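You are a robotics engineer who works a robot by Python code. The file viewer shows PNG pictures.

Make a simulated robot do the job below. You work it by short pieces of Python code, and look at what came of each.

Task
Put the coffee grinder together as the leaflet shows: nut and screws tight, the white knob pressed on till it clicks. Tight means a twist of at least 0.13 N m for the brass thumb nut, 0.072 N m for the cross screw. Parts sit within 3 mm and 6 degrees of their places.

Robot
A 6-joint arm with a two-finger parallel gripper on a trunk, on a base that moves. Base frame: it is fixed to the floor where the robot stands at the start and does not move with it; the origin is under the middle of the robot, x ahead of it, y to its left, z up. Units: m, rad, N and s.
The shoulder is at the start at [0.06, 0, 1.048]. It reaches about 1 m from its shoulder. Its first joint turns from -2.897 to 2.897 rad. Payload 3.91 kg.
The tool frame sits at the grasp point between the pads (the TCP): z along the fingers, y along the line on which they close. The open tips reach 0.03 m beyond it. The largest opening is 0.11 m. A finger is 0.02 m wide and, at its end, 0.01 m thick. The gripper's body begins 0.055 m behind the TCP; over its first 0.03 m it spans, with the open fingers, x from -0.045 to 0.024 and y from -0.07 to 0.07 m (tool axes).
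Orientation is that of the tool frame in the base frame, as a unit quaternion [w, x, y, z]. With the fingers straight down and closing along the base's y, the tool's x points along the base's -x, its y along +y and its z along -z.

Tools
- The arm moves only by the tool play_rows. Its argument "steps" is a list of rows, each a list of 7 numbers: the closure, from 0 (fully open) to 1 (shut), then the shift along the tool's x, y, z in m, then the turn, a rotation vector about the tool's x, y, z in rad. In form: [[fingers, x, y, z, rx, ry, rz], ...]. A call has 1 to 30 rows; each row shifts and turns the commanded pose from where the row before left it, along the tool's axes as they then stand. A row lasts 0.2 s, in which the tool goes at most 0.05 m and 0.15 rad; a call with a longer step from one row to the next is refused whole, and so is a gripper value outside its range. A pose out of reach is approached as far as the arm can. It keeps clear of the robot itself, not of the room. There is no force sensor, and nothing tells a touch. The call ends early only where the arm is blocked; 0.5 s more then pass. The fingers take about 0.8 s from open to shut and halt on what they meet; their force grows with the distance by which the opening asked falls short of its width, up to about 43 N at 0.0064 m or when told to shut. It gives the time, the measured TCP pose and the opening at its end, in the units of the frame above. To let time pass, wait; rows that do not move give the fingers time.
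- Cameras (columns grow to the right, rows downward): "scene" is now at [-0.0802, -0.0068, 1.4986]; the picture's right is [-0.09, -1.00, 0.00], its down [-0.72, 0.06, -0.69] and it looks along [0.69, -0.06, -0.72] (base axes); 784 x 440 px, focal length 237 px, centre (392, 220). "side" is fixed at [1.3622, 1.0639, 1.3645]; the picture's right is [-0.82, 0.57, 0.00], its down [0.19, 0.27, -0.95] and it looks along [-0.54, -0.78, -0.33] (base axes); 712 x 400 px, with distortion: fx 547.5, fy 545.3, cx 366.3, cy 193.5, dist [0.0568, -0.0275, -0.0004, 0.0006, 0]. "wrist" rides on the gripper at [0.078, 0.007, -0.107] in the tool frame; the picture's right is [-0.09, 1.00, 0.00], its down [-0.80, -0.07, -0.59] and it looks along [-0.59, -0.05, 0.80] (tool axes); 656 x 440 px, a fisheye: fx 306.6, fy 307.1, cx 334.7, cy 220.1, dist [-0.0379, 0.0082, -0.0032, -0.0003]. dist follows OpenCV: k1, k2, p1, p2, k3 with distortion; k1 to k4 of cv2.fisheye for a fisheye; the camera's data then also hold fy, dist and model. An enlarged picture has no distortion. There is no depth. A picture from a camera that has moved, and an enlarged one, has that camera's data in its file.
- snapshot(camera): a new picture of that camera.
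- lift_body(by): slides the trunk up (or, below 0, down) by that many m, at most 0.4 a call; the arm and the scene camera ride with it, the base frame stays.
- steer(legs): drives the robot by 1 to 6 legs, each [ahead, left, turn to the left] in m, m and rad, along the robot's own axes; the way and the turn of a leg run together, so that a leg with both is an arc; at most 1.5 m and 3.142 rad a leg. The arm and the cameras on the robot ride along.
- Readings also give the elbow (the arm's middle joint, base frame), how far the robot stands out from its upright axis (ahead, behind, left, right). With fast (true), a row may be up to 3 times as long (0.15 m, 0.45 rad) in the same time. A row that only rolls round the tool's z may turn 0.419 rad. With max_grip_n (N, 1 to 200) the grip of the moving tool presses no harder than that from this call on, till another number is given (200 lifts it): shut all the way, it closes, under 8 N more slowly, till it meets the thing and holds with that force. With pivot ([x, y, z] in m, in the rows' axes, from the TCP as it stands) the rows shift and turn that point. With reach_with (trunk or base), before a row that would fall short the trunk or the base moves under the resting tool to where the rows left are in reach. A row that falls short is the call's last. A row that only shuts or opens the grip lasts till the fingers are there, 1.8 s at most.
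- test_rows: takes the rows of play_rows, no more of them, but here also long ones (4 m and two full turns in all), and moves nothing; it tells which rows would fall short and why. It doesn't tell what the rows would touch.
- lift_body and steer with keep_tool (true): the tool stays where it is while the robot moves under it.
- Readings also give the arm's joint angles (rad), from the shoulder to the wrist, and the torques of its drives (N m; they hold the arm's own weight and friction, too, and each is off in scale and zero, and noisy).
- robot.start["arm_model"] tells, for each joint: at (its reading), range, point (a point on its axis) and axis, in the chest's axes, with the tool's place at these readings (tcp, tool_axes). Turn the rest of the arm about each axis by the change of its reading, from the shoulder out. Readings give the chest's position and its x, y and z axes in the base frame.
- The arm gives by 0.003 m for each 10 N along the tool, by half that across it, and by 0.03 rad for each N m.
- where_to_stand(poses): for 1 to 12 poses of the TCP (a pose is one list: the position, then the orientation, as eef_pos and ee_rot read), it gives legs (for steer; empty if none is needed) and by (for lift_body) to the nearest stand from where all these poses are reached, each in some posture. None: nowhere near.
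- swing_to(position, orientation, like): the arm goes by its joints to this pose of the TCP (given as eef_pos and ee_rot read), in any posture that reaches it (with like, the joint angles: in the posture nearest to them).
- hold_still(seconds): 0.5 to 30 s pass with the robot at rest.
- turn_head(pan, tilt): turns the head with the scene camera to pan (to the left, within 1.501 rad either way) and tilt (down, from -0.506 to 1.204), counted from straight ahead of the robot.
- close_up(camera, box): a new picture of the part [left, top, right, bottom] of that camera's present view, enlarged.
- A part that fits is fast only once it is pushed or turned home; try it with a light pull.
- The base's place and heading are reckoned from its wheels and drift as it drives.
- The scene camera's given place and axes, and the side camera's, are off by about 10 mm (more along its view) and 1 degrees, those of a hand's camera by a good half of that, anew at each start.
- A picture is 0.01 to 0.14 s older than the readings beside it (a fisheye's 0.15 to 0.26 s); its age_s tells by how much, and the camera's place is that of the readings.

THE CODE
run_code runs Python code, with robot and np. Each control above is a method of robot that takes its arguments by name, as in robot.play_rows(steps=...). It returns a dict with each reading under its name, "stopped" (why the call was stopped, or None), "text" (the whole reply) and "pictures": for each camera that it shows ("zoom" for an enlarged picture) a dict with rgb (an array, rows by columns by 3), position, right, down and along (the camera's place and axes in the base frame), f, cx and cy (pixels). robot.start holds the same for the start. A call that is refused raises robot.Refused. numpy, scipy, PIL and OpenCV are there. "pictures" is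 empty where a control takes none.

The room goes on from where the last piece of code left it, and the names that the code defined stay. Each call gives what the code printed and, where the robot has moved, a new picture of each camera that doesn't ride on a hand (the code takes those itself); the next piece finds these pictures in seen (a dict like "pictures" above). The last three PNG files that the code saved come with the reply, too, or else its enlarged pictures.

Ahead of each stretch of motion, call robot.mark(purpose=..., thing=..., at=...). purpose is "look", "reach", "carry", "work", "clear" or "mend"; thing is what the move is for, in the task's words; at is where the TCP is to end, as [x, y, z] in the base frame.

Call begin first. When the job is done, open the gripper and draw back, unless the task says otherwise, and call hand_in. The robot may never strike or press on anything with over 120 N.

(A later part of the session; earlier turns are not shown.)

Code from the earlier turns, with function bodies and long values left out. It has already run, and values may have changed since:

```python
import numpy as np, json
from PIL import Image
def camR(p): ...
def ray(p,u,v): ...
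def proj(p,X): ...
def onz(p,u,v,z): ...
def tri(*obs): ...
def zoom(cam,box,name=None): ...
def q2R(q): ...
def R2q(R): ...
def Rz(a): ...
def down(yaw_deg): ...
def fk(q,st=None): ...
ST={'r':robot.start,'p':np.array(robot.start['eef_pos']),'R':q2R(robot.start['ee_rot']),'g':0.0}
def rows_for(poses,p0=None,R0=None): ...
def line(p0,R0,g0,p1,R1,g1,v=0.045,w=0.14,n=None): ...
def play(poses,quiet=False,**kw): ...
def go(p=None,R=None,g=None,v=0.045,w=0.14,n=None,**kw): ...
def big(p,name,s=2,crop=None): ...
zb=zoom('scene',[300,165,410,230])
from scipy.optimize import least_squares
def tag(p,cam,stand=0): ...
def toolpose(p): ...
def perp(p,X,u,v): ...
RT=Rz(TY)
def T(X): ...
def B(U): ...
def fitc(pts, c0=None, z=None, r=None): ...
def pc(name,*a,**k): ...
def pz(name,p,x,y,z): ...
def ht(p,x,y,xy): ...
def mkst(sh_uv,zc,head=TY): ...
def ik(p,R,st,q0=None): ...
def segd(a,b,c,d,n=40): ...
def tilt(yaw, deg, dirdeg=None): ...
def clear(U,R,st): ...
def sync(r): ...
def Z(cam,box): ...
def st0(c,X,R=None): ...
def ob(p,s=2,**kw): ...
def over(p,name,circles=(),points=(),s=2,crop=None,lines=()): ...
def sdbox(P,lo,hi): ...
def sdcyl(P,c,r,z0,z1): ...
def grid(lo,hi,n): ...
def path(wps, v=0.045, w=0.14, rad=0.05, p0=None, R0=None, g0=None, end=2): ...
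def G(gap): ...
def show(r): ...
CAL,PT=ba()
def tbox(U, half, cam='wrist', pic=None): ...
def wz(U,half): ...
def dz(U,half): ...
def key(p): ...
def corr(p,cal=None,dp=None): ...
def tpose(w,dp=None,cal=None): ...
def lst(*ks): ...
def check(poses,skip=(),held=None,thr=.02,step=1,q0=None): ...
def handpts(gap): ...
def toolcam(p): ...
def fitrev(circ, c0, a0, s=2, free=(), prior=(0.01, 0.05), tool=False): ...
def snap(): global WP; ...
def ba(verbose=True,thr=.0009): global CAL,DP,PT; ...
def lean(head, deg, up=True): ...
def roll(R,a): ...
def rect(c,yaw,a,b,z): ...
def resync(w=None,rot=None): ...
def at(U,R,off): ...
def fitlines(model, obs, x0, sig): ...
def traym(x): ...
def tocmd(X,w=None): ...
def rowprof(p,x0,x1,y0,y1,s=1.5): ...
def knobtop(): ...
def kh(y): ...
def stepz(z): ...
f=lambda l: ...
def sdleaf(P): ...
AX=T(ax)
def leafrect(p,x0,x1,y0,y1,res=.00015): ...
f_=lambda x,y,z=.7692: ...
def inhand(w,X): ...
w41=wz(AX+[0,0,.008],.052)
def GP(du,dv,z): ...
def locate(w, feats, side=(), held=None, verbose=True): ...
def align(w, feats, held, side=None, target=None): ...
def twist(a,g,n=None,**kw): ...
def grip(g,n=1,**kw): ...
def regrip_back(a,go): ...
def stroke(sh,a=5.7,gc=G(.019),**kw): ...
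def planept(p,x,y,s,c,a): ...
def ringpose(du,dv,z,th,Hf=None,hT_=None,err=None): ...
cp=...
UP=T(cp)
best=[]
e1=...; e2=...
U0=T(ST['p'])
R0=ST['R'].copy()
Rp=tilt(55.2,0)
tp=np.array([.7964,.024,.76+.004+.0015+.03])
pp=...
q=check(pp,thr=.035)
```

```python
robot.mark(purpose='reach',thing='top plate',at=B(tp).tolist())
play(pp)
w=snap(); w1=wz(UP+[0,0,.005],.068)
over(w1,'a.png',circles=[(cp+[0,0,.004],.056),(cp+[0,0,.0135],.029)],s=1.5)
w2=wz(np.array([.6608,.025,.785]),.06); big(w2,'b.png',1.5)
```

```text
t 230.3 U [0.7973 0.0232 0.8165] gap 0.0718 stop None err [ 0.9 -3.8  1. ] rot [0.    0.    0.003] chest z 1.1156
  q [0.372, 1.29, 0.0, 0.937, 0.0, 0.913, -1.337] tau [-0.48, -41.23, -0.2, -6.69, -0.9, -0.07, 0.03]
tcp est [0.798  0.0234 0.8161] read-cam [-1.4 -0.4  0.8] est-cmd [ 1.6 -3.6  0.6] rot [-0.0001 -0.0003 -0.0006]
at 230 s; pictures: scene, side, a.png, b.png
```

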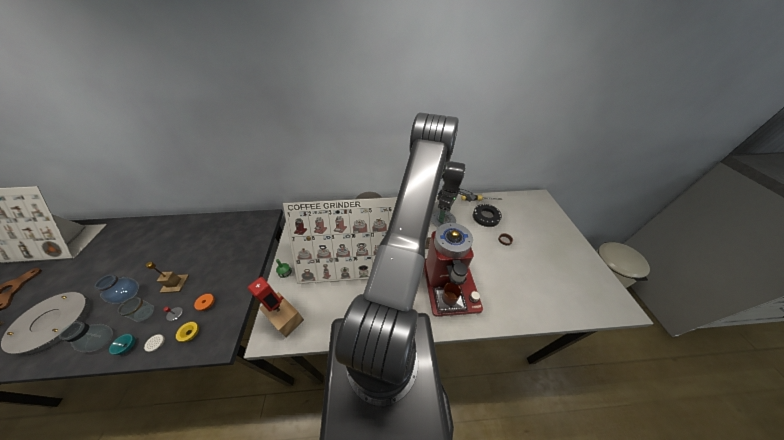

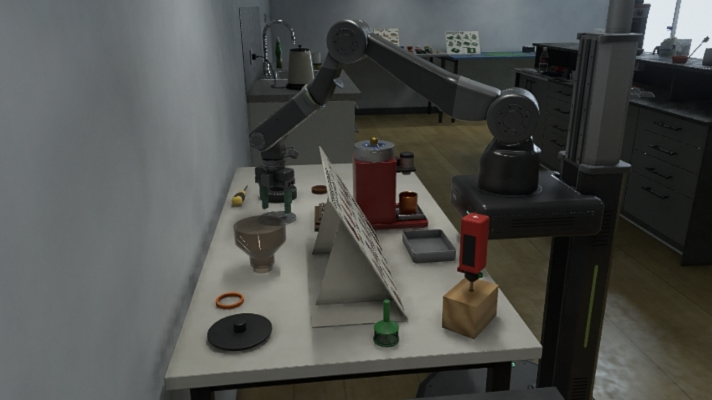

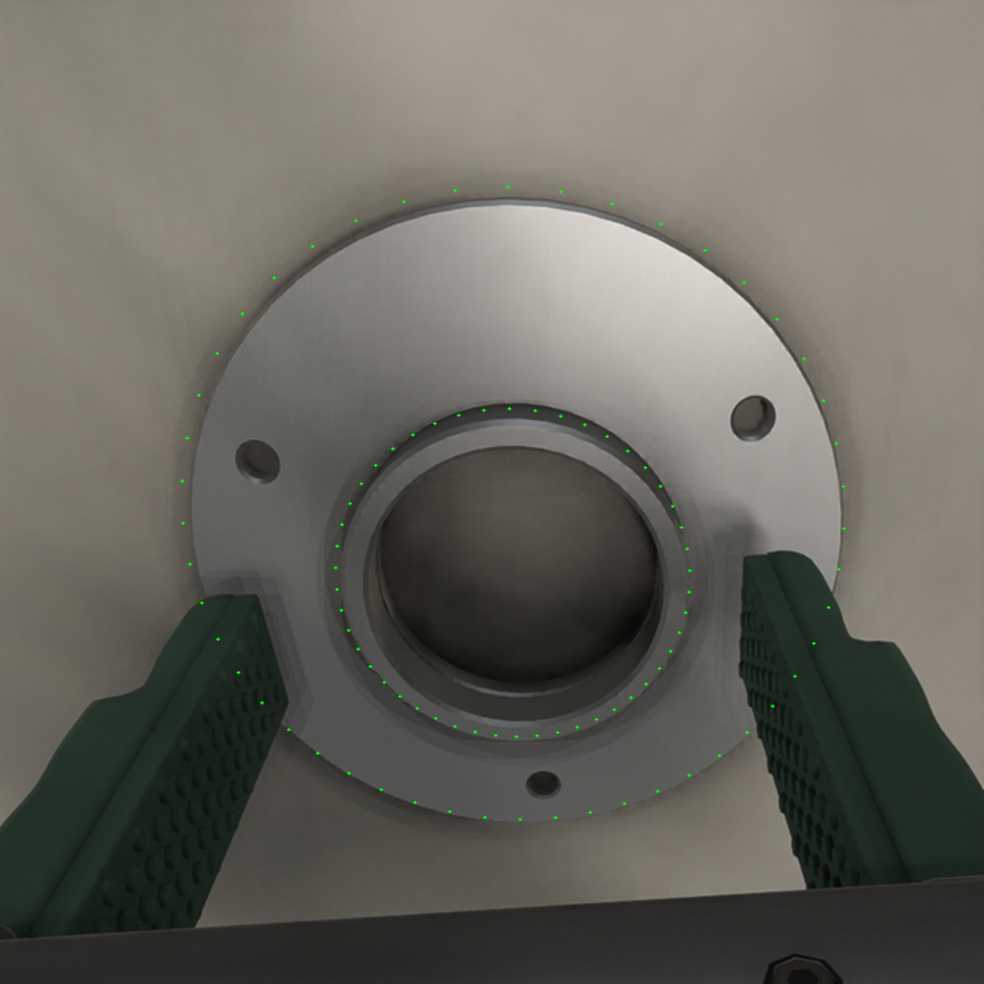

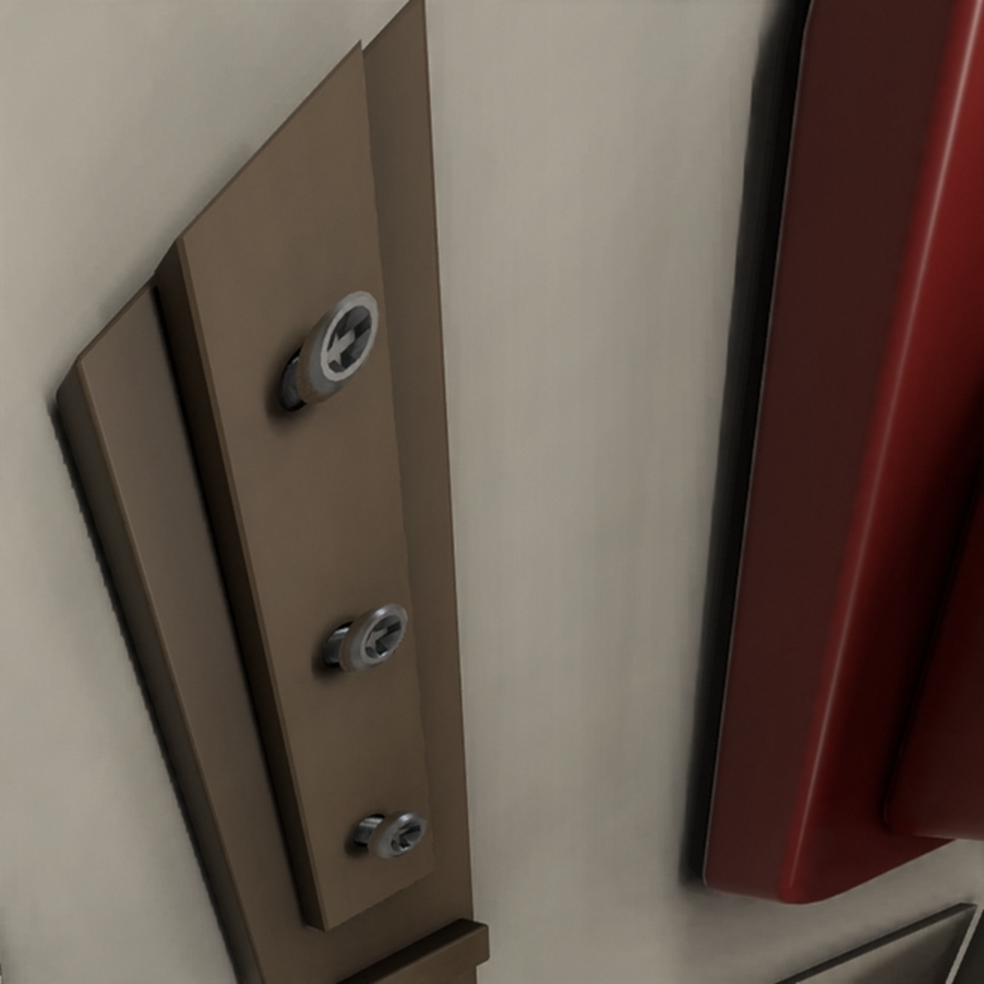

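```python
WS=w; wsz=w2
RH=np.mean([np.linalg.norm((T(PT[k])-AX)[:2]) for k in ('hB','hL','hR')]); print('RH',RH,[np.degrees(np.arctan2(*(T(PT[k])-AX)[[1,0]])).round(2) for k in ('hB','hL','hR')])
def fitholes(p,s,uv,c0,yaw0,zs=.003):
    # uv: dict angle->pixel; returns centre (base) at hole level, yaw (deg, table)
    q=corr(p)
    def f(x):
        r=[]
        for a,px in uv.items():
            A=np.radians(a+x[3]); r+=list(proj(q,c0+x[:3]+B([RH*np.cos(A),RH*np.sin(A),0]))[0]-np.array(px)/s)
        return r+[x[2]/zs]
    so=least_squares(f,[0,0,0,yaw0],x_scale=[.001]*3+[1]); print('c',T(c0+so.x[:3]),'yaw',so.x[3].round(2),'res',so.fun.round(1)); return c0+so.x[:3],so.x[3]
cp2,yp=fitholes(w1,1.5,{0:(543,784.5),120:(753,418),240:(258,461.5)},cp+[0,0,.004],55)
print(inhand(w,cp2))
over(w1,'a.png',circles=[(cp2,.056),(cp2+[0,0,.0095],.029),(cp2+[0,0,.0095],.025)],s=1.5)
```

```text
RH 0.0458004501927615 [np.float64(0.55), np.float64(120.62), np.float64(-119.47)]
c [0.7968 0.0243 0.7642] yaw 55.39 res [ 0.2 -0.1 -0.   0.2 -0.1 -0.1  0. ]
(array([-0.0001,  0.0015,  0.0519]), array([-0.0001, -0.0002, -1.    ]))
at 230 s; pictures: a.png
```

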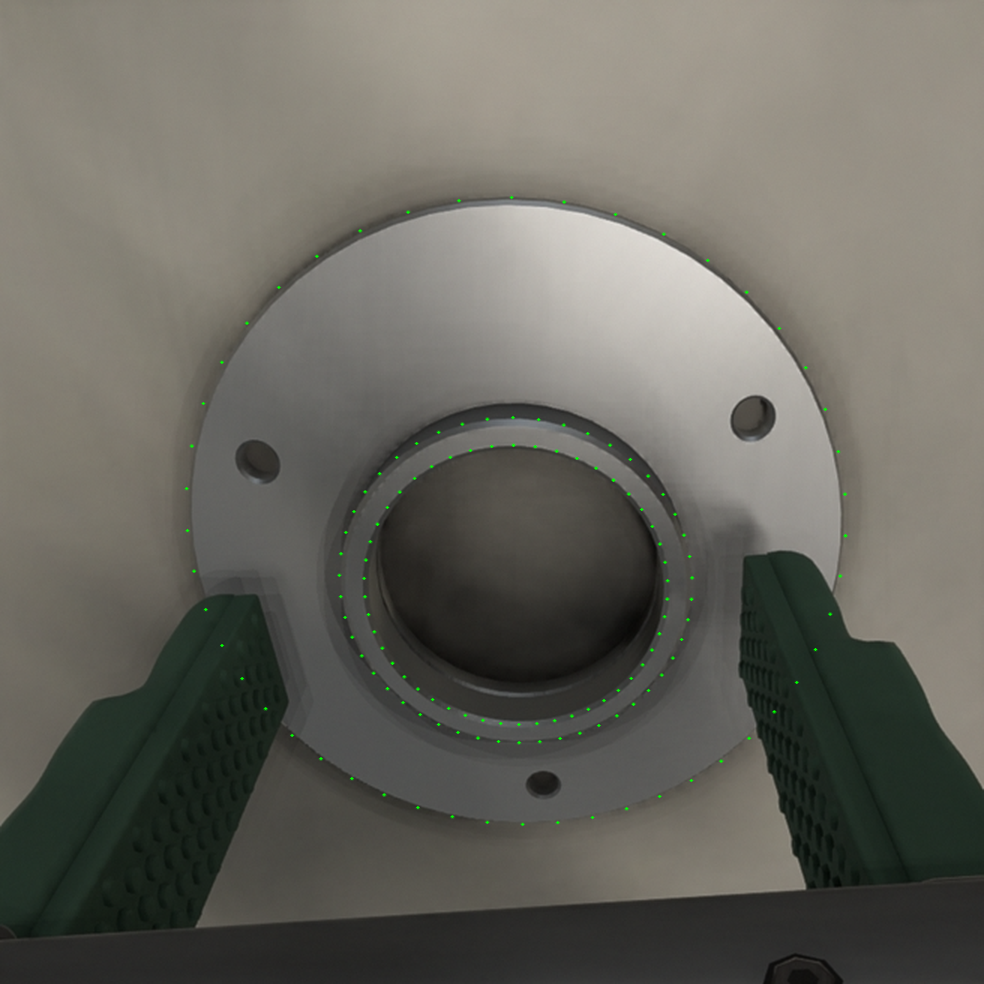

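```python
p1=ST['p']+Rp@np.array([0,.0013,.020]); g=G(.0545)
play(path([(T(p1),Rp,G(.066))],v=.014)+[(p1,Rp,G(.063)),(p1,Rp,g),(p1,Rp,g)])
w=snap(); w1=wz(UP+[0,0,.005],.068); big(w1,'a.png',1.5)
```

```text
t 232.4 U [0.7942 0.0247 0.7957] gap 0.0573 stop None err [-1.1 -3.   0.2] rot [-0.002 -0.004  0.003] chest z 1.1156
  q [0.372, 1.319, 0.0, 0.939, -0.002, 0.876, -1.337] tau [0.02, -40.7, -0.39, -6.61, -0.96, -0.09, 0.04]
tcp est [0.7953 0.0254 0.7953] read-cam [-2.2 -1.3  0.8] est-cmd [-0.  -2.4 -0.2] rot [-0.0018 -0.0045  0.0012]
at 232 s; pictures: scene, side, a.png
```

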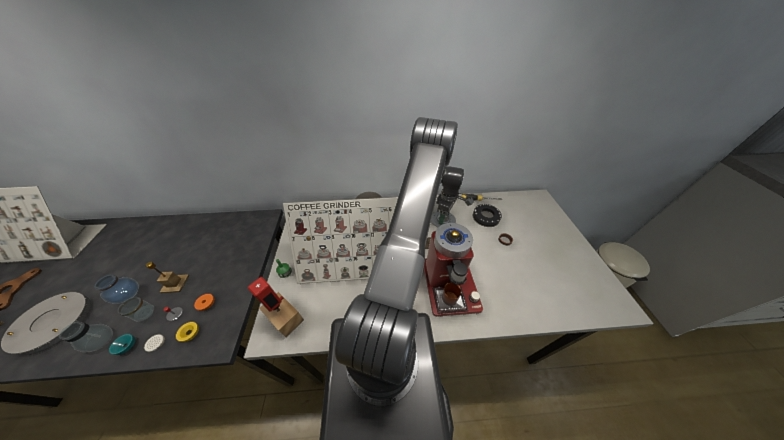

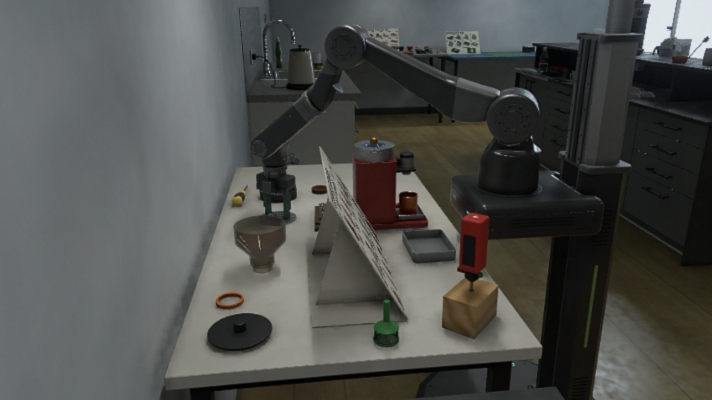

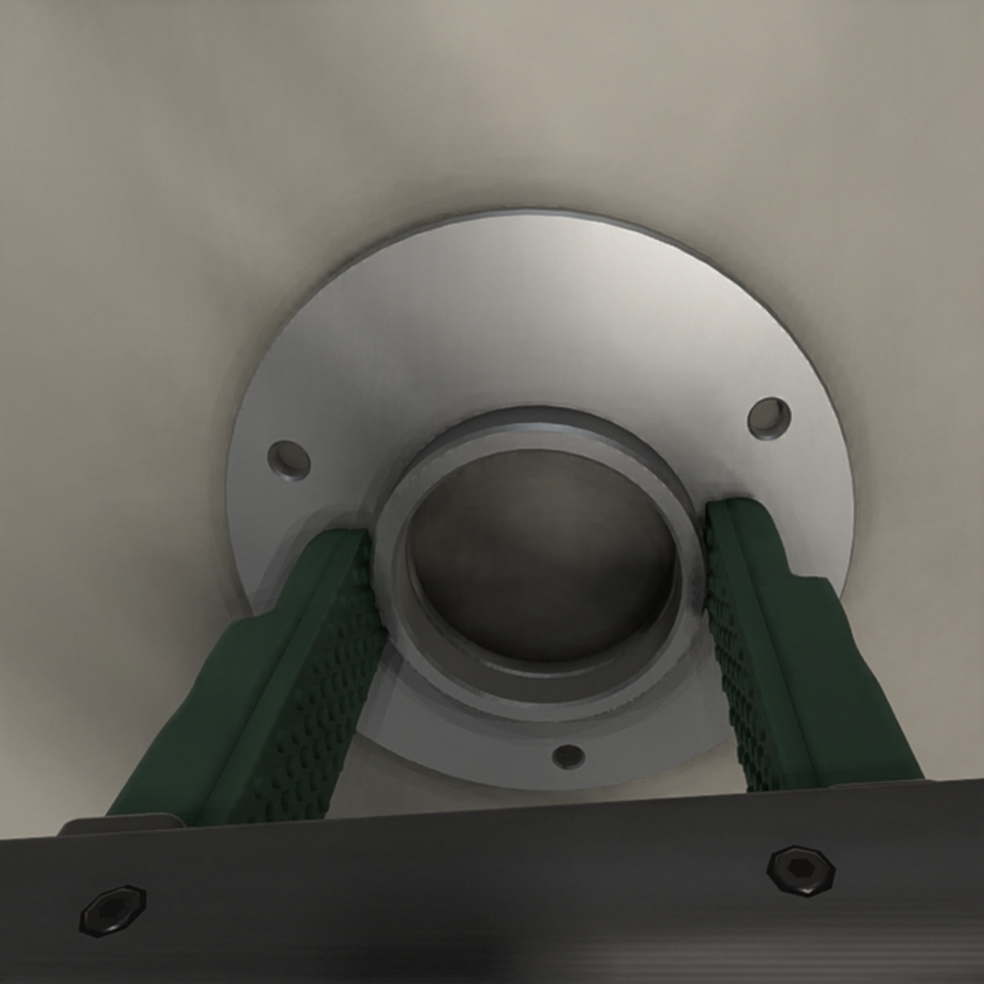

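```python
cp3,yp=fitholes(w1,1.5,{0:(568.5,757),120:(769,418.5),240:(289.5,460.5)},cp2,55)
t,R=tpose(w); hP=R.T@(cp3-t); Hp=R.T@RT@Rz(np.radians(yp)); print(hP, Hp.round(4))
def objpose(H,h,U,yaw,err):
    Rt=RT@Rz(np.radians(yaw))@H.T; return B(np.array(U)-np.array(err)/1000)-Rt@h,Rt
pc_,Rc=objpose(Hp,hP,[AX[0],AX[1],.9954+.004+.004],.56+.25,(0,-2.5,.7)); hov=T(pc_); print(hov)
U0=T(ST['p'])
pp=path([([U0[0]-.01,U0[1],.92],Rp,g),([.67,.05,1.08],tilt(25,0),g),([hov[0],hov[1],1.085],Rc,g),(hov,Rc,g)],rad=.028,end=3)
q=check(pp,held=.057,thr=.03)
for p in pp: print(T(p[0]).round(3))
```

```text
c [0.7957 0.026  0.7634] yaw 55.72 res [ 0.1 -0.4  0.2  0.2 -0.3  0.1 -0.3]
[-0.0007  0.0002  0.0319] [[-1.      0.0079 -0.001 ]
 [ 0.0079  0.9999 -0.0047]
 [ 0.001  -0.0048 -1.    ]]
[0.5138 0.0931 1.0346]
n 14 close: {('finger', 'nut'): (0.015, 12), ('finger', 'head'): (0.008, 13), ('finger', 'shaft'): (0.023, 13)} 
 qmin [ 0.37  0.39  0.    0.97 -0.01  0.81 -1.33] qmax [ 0.47  1.27  0.    1.88 -0.    1.1  -0.47] maxstep 0.13
[0.793 0.028 0.821]
[0.79  0.028 0.864]
[0.785 0.028 0.907]
[0.767 0.031 0.946]
[0.742 0.036 0.98 ]
[0.717 0.041 1.015]
[0.692 0.046 1.05 ]
[0.661 0.053 1.077]
[0.619 0.064 1.082]
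[0.578 0.075 1.083]
[0.536 0.087 1.084]
[0.515 0.093 1.067]
[0.514 0.093 1.045]
[0.514 0.093 1.035]
at 232 s; pictures: none, as the robot has not moved
```

```python
robot.mark(purpose='carry',thing='top plate',at=B(hov).tolist())
play(pp)
w=snap(); w1=wz(AX+[0,0,.003],.07); over(w1,'a.png',circles=[(GP(0,0,1.0118),.0109),(GP(0,0,.9954),.056)],s=1.5)
d1=dz(AX+[0,0,.006],.042); big(d1,'b.png',1.6)
print({k:T(v).round(4).tolist() for k,v in PT.items() if np.linalg.norm((T(v)-AX)[:2])<.2})
```

```text
t 235.7 U [0.5146 0.0896 1.0346] gap 0.0573 stop None err [ 0.8 -3.5 -0. ] rot [ 0.003  0.001 -0.001] chest z 1.1152
  q [0.478, 0.461, 0.0, 1.859, -0.003, 0.82, -0.48] tau [0.15, -20.83, -0.34, -6.56, -0.9, -0.04, 0.01]
tcp est [0.5153 0.0894 1.0347] read-cam [-1.4  0.4 -0.2] est-cmd [ 1.5 -3.7  0.1] rot [ 0.0029  0.0003 -0.003 ]
{'brk': [0.4206, 0.0894, 0.9248], 'fFL': [0.456, 0.1405, 0.7835], 'fFR': [0.4573, 0.0392, 0.7836], 'fNL': [0.3679, 0.14, 0.7835], 'fNR': [0.3689, 0.0385, 0.7836], 'hB': [0.5604, 0.0911, 0.9954], 'hL': [0.4912, 0.1301, 0.9954], 'hR': [0.492, 0.0508, 0.9954], 'lfTR': [0.6691, 0.2068, 1.0242], 'post': [0.4105, 0.0067, 0.796], 'sc1': [0.659, -0.0154, 0.7882], 'sc2': [0.6605, 0.0245, 0.7882], 'sc3': [0.6619, 0.0643, 0.7885], 'shaft': [0.5146, 0.0907, 1.0077], 'washer': [0.6635, 0.1133, 0.7829], 'brkL': [0.3959, 0.102, 0.9245], 'brkR': [0.396, 0.0782, 0.9246], 'brkR2': [0.4074, 0.0664, 0.9248], 'sRF': [0.5079, 0.0487, 0.9954], 'sRB': [0.5219, 0.0488, 0.9954], 'sLF': [0.5072, 0.1325, 0.9954], 'sLB': [0.5212, 0.1326, 0.9954]}
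at 236 s; pictures: scene, side, a.png, b.png
```

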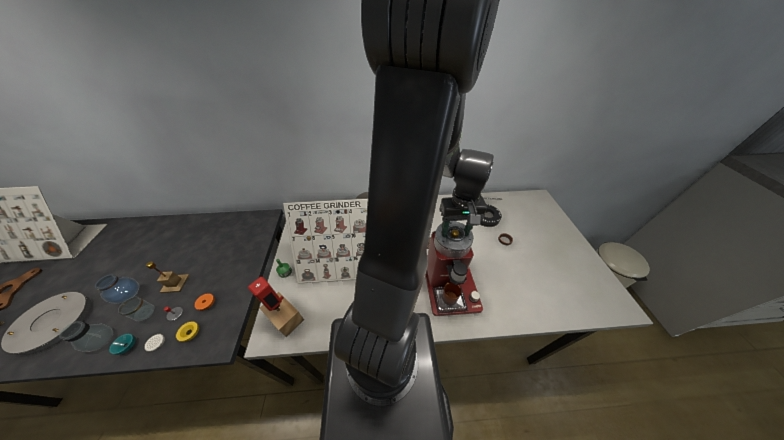

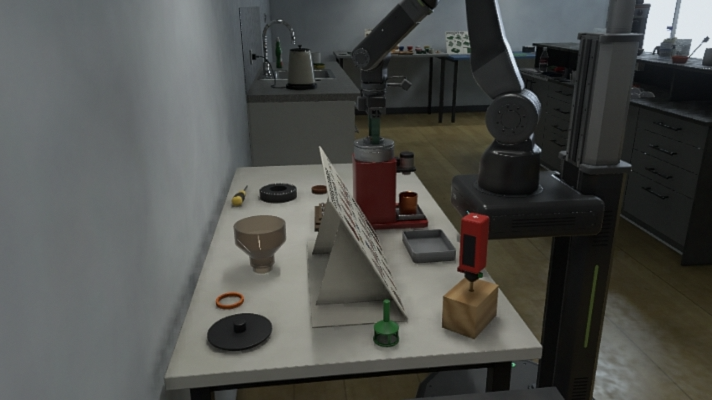

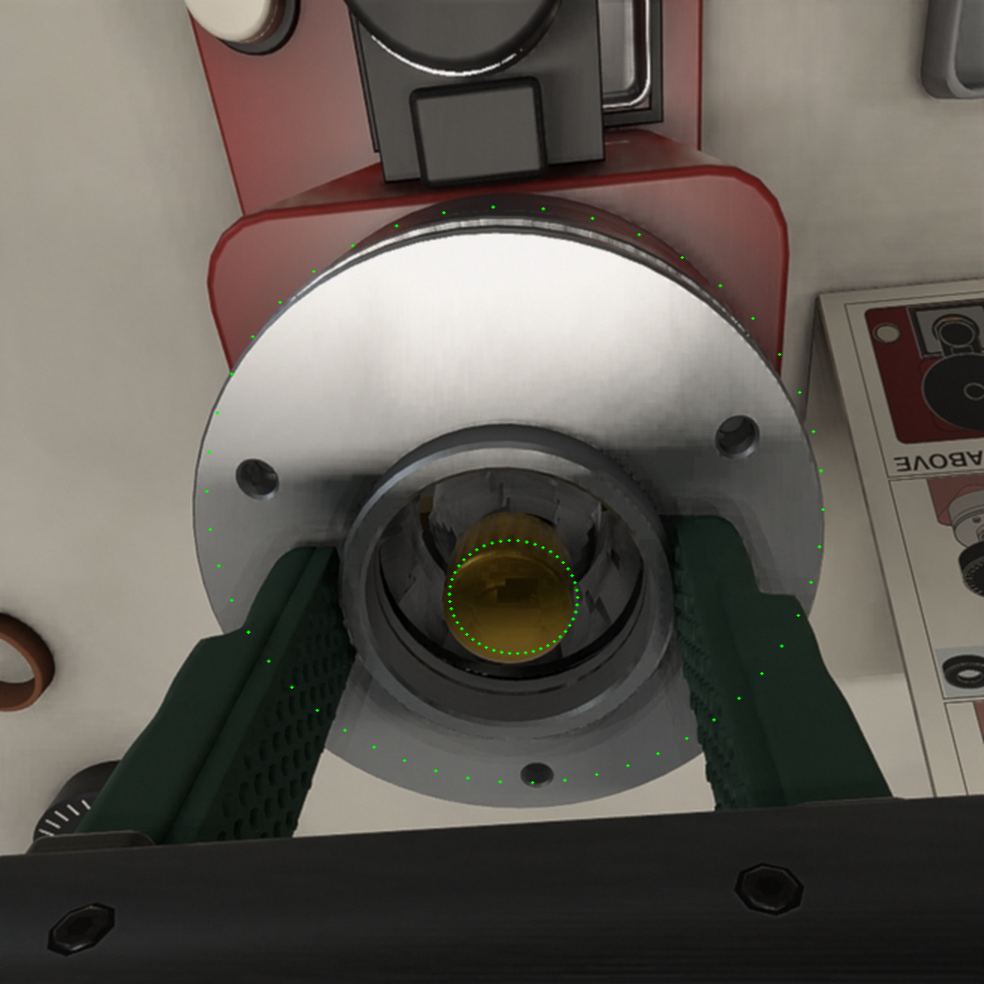

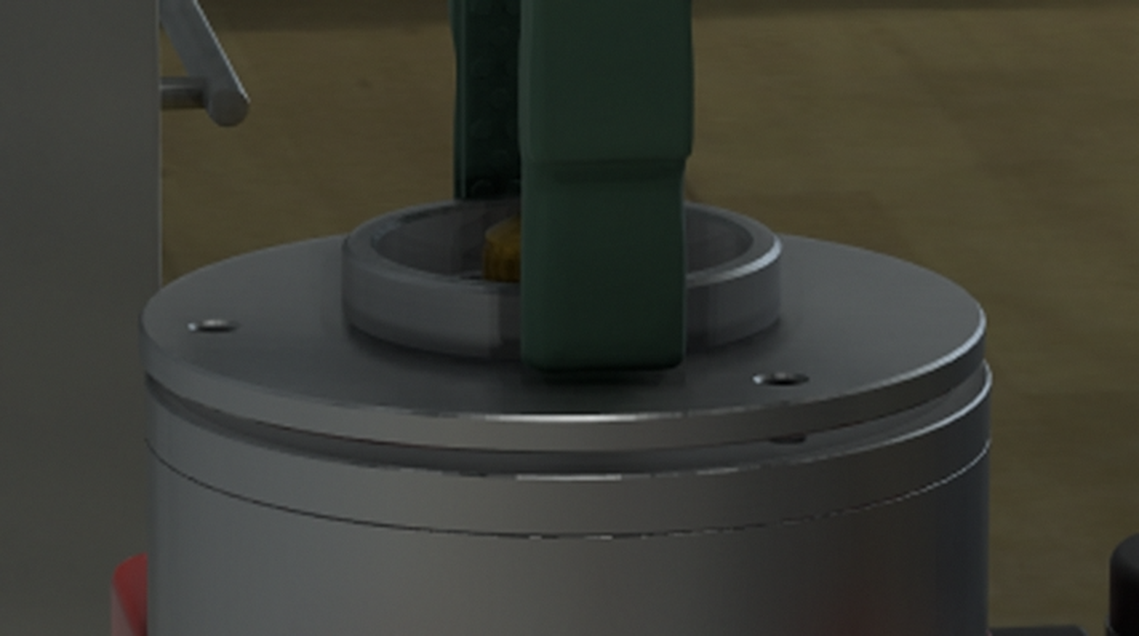

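```python
w2=wz(AX+[0,0,.012],.033)
im=(255*(w2['rgb']/255)**.7).astype(np.uint8); w2b=dict(w2); w2b['rgb']=im
over(w2b,'a.png',circles=[(GP(0,0,1.0118),.0109)],s=1.5)
cp3,yp=fitholes(w1,1.5,{0:(537,775),120:(737,437),240:(257.5,479)},GP(0,0,1.003),0.5)
print(inhand(w,cp3))
a=wz(T(PT['hL'])+[0,0,.005],.012); b=wz(T(PT['hR'])+[0,0,.005],.012)
Image.fromarray((255*(np.hstack([b['rgb'],a['rgb']])/255)**.6).astype(np.uint8)).save('b.png')
```

```text
c [0.5161 0.0896 1.0028] yaw 0.62 res [-0.1 -0.2  0.2  0.  -0.1  0.2 -0.1]
(array([-0.0008,  0.0002,  0.0319]), array([-0.0008, -0.0017, -1.    ]))
at 236 s; pictures: a.png, b.png
```

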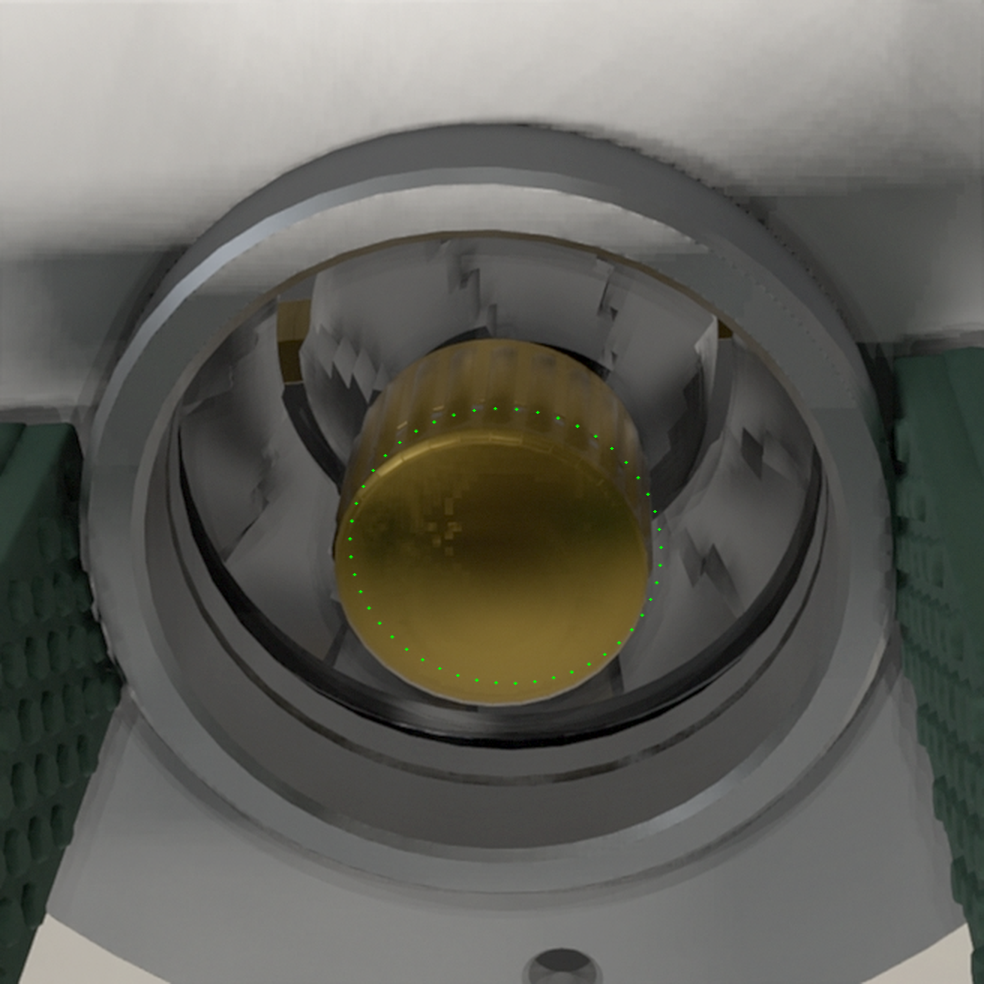

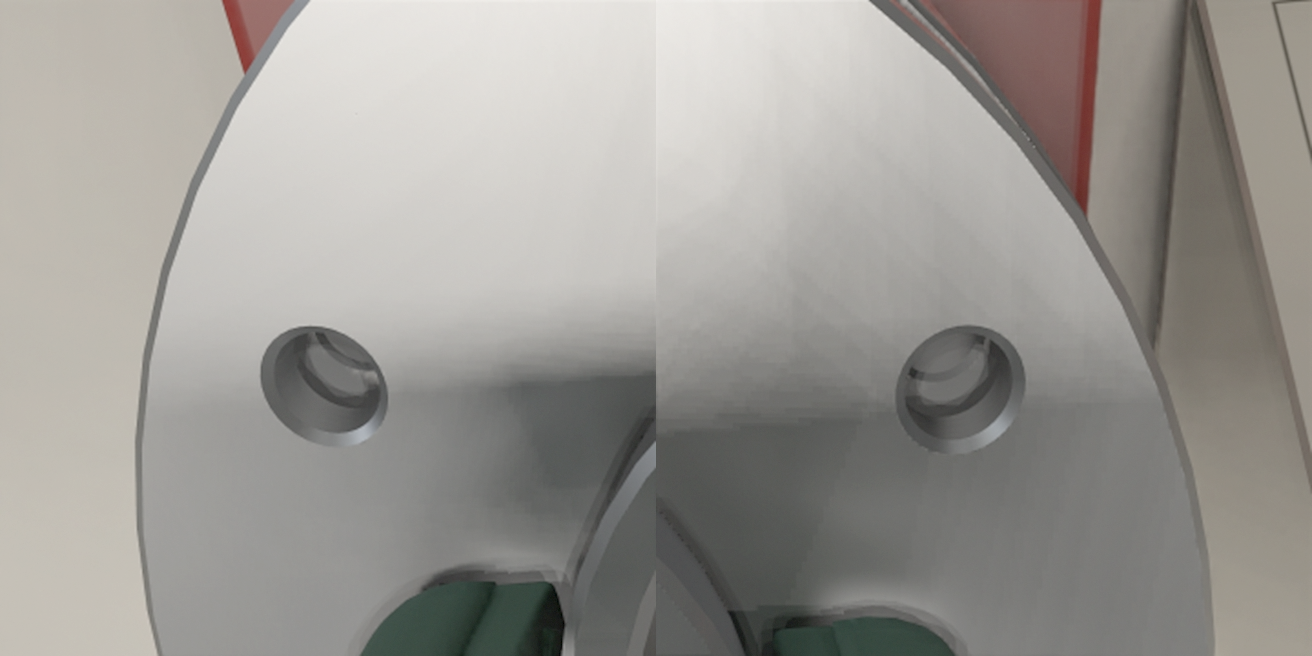

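```python
P0=ST['p'].copy(); dl=B([-.00085,-.0002,0])
play([(P0+dl+[0,0,-z],Rc,g) for z in (.001,.0024,.0033)])
def platepics():
    global w,w1,w2,d1,a,b
    w=snap(); w1=wz(AX+[0,0,.003],.07); w2=wz(AX+[0,0,.012],.033)
    w2b=dict(w2); w2b['rgb']=(255*(w2['rgb']/255)**.7).astype(np.uint8)
    over(w2b,'a.png',circles=[(GP(0,0,1.0118),.0109)],s=1.5)
    a=wz(T(PT['hL'])+[0,0,.003],.008); b=wz(T(PT['hR'])+[0,0,.003],.008)
    Image.fromarray((255*(np.hstack([b['rgb'],a['rgb']])/255)**.6).astype(np.uint8)).save('b.png')
    d1=dz(AX+[0,0,.006],.042); big(d1,'c.png',1.6)
platepics()
```

```text
t 237.1 U [0.5138 0.0892 1.0329] gap 0.0573 stop None err [ 0.8 -3.7  1.6] rot [-0.002  0.002 -0.003] chest z 1.1153
  q [0.48, 0.466, 0.0, 1.866, -0.005, 0.808, -0.48] tau [-0.26, -19.11, -0.13, -5.37, -0.47, 0.21, -0.09]
tcp est [0.5134 0.0896 1.0315] read-cam [ 0.7 -0.7  2.8] est-cmd [ 0.5 -3.3  0.2] rot [ 0.0007  0.0013 -0.0032]
at 237 s; pictures: scene, side, a.png, b.png, c.png
```

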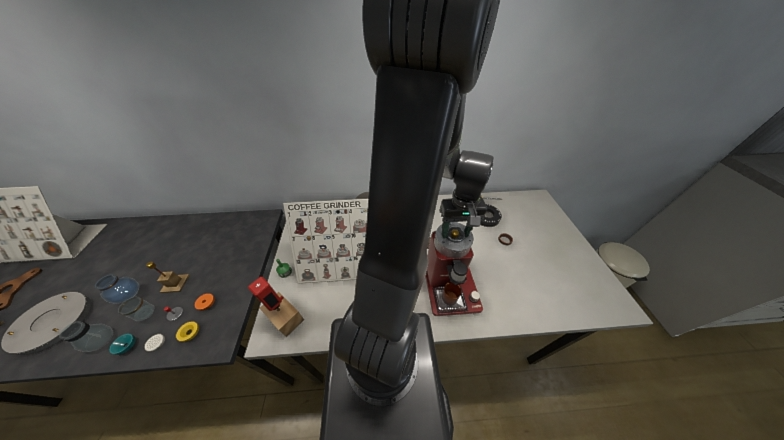

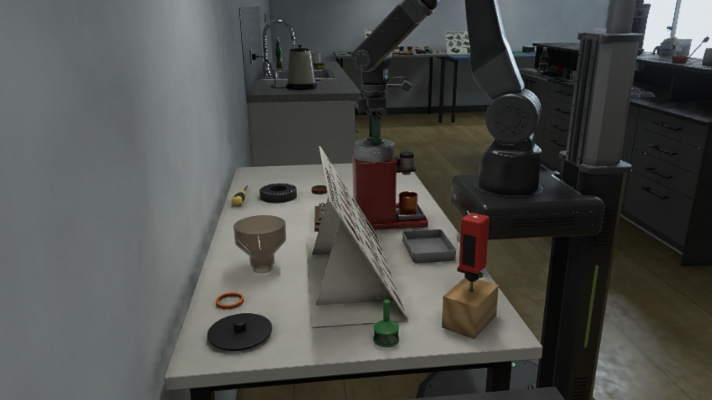

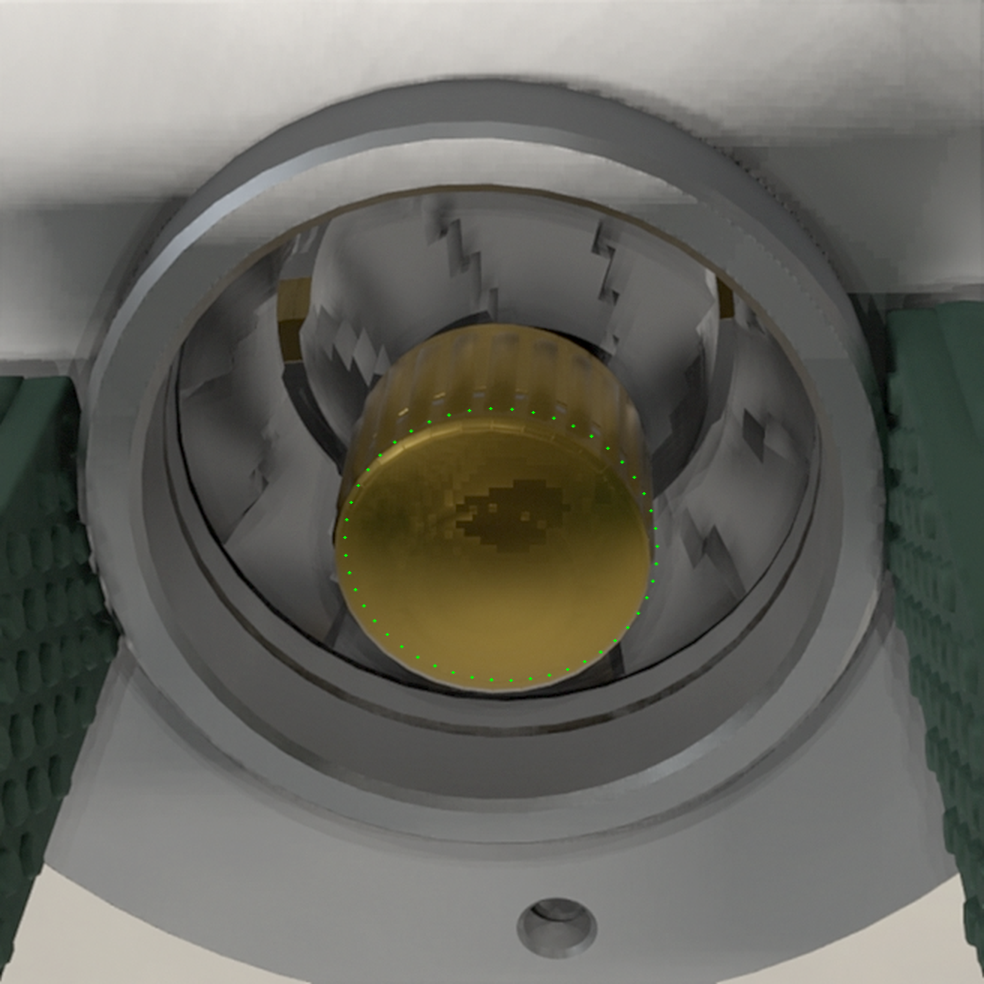

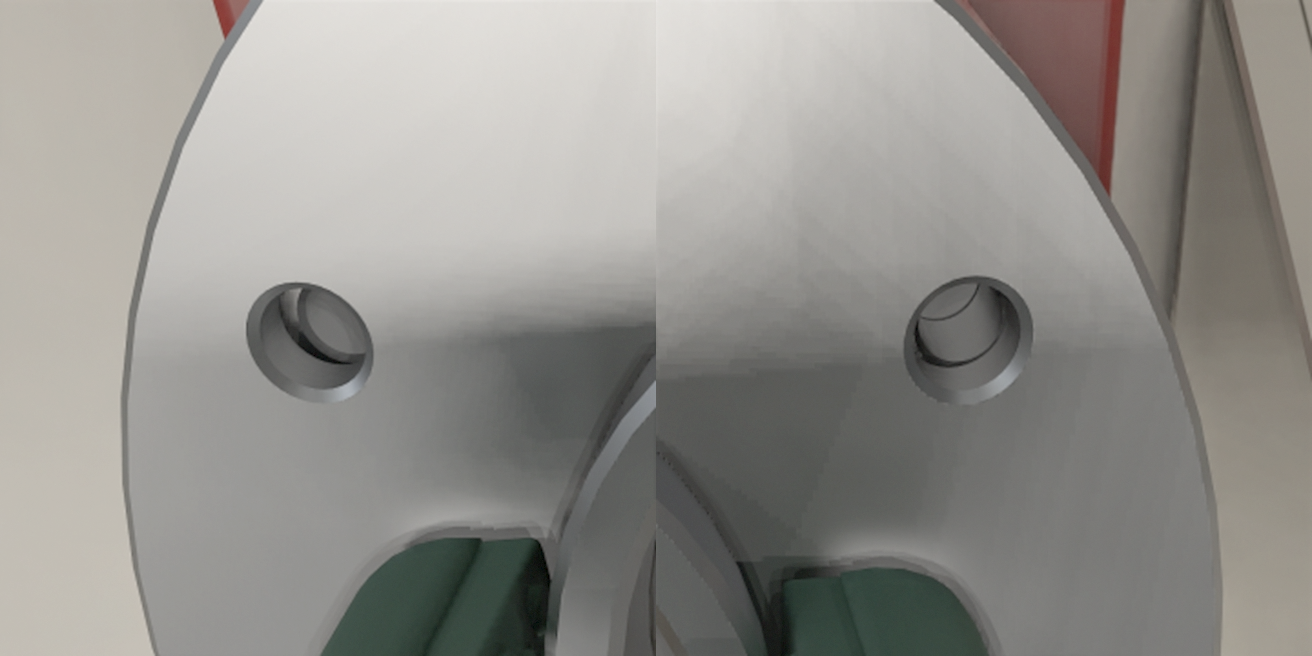

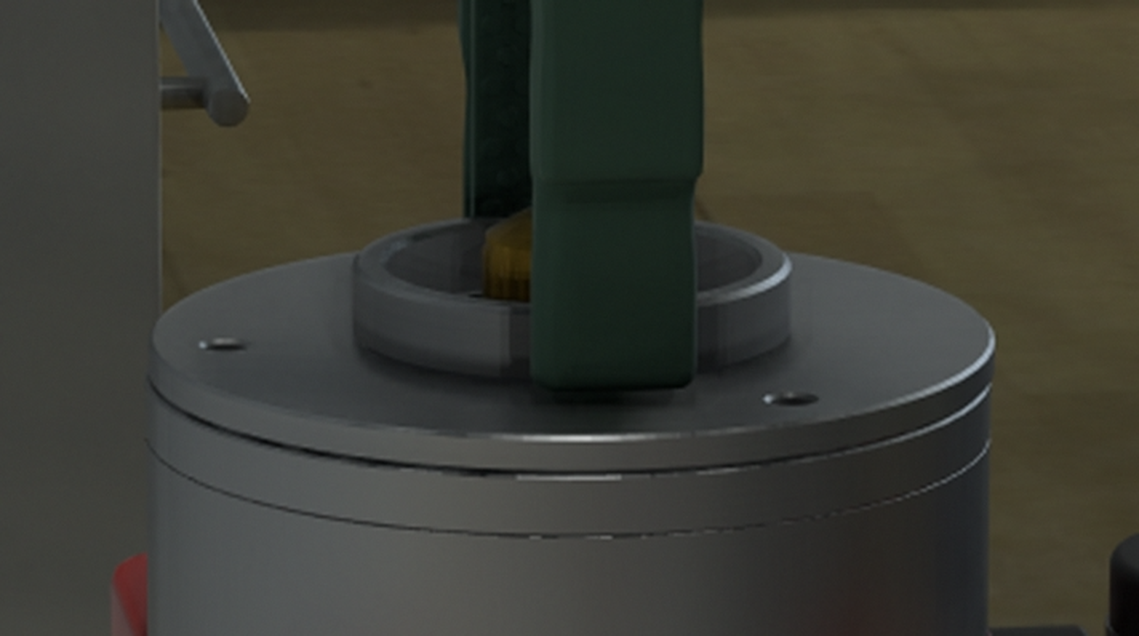

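```python
P0=ST['p'].copy(); dl=B([.0005,.0004,0])
play([(P0+dl+[0,0,-z],Rc,g) for z in (.0002,.0012)])
platepics()
```

```text
t 237.6 U [0.5139 0.0897 1.0328] gap 0.0573 stop None err [ 0.5 -3.5  2.7] rot [ 0.001  0.    -0.003] chest z 1.1153
  q [0.478, 0.466, 0.0, 1.864, -0.005, 0.808, -0.478] tau [-0.74, -16.62, -0.26, -5.5, -0.32, -0.12, -0.08]
tcp est [0.5136 0.0901 1.0314] read-cam [ 0.7 -0.7  2.8] est-cmd [ 0.1 -3.2  1.3] rot [ 0.0015  0.0022 -0.0038]
at 238 s; pictures: scene, side, a.png, b.png, c.png
```

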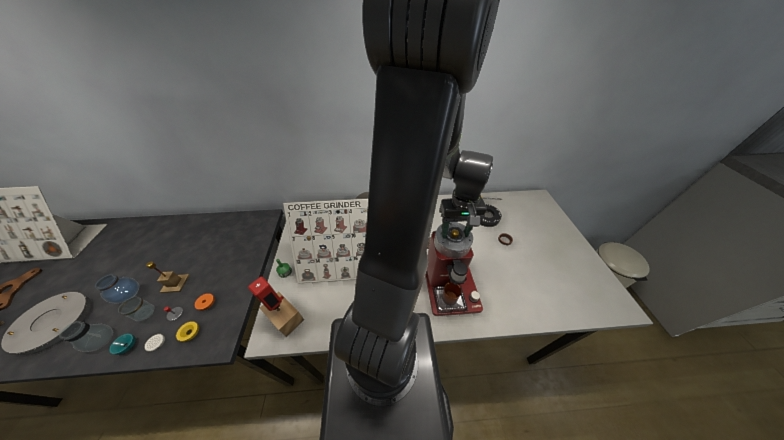

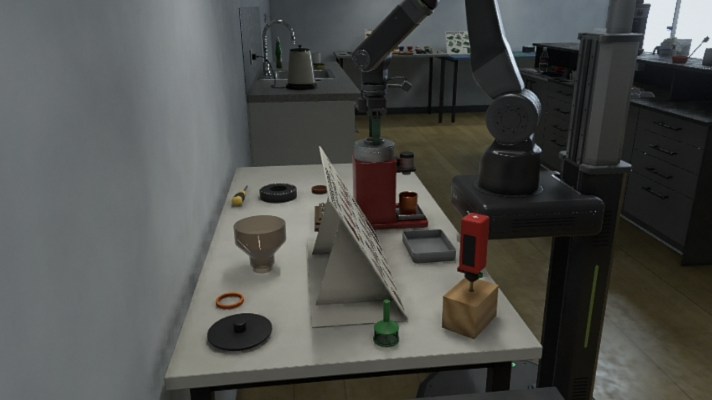

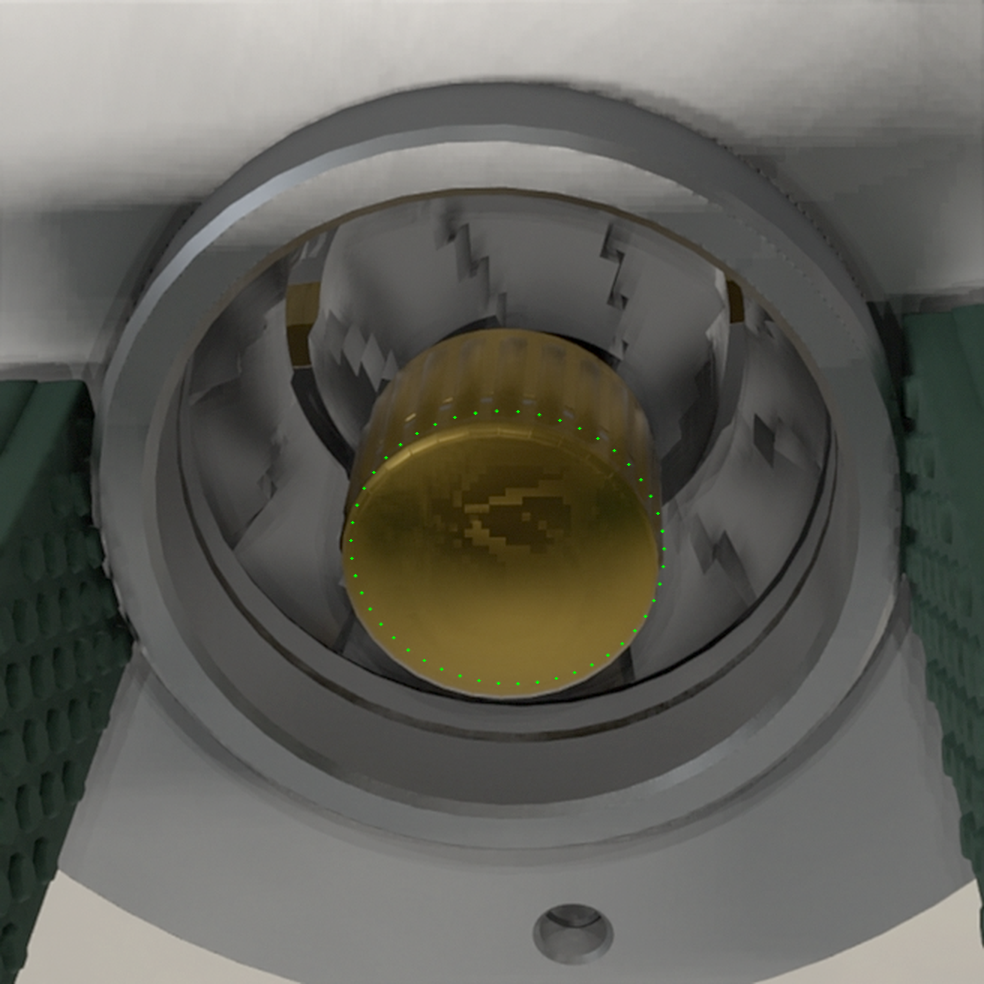

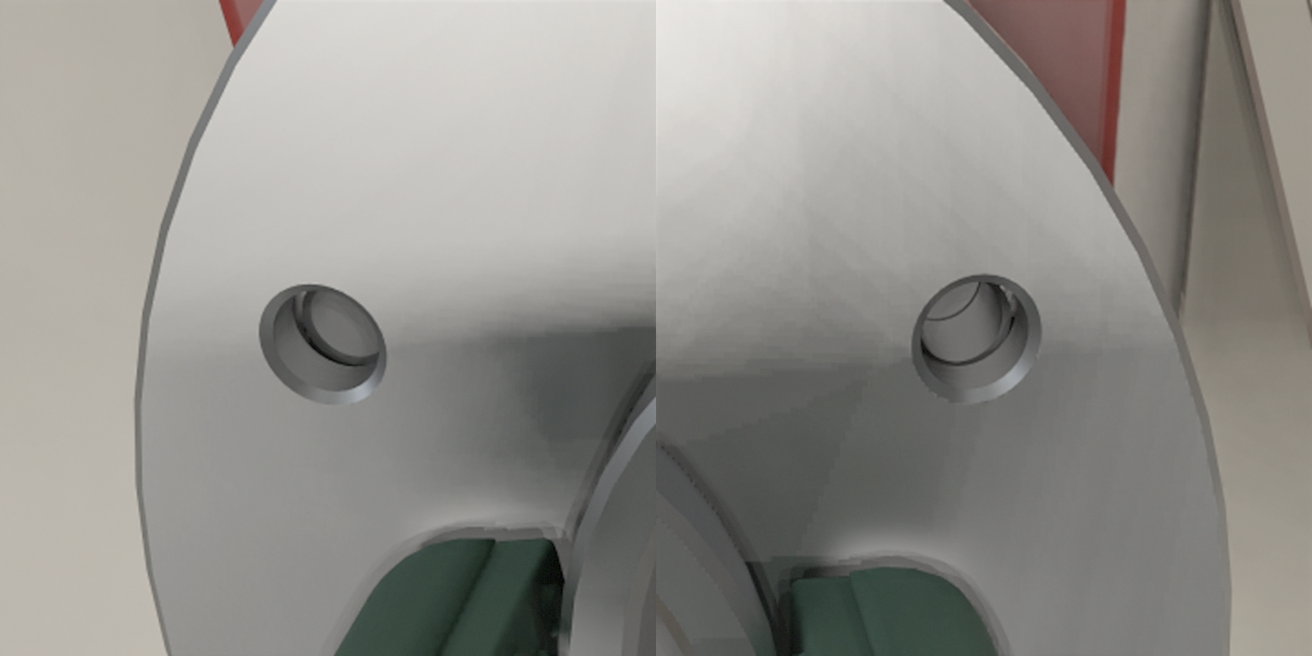

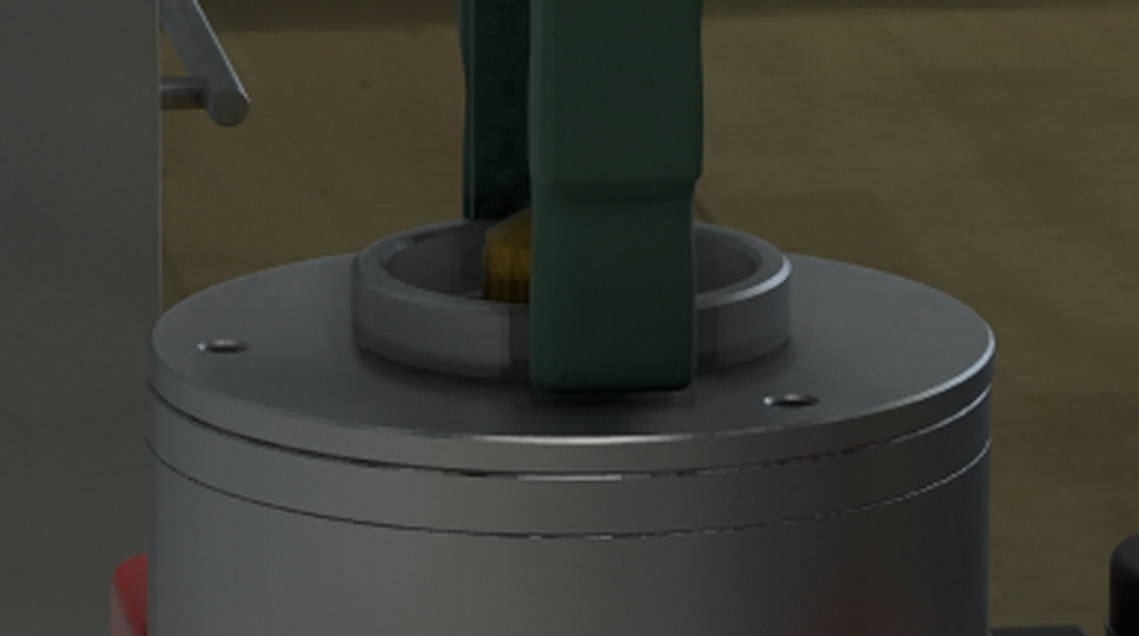

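```python
robot.mark(purpose='clear',thing='top plate',at=(ST['p']+[0,0,.05]).tolist())
P0=ST['p']+[0,0,.0012]
play([(P0,Rc,g),(P0,Rc,g)]+[(P0,Rc,G(.064))]*2)
platepics()
```

```text
t 238.7 U [0.5138 0.09   1.0305] gap 0.0637 stop None err [ 0.3 -3.3 -0.8] rot [ 0.004 -0.005 -0.003] chest z 1.1152
  q [0.482, 0.464, 0.0, 1.869, 0.0, 0.799, -0.485] tau [-0.28, -19.76, -0.42, -5.75, -0.87, -0.05, 0.03]
tcp est [0.5138 0.0904 1.0309] read-cam [ 0.  -0.7 -0.7] est-cmd [ 0.3 -2.9 -0.5] rot [ 0.0007 -0.0065 -0.0036]
at 239 s; pictures: scene, side, a.png, b.png, c.png
```

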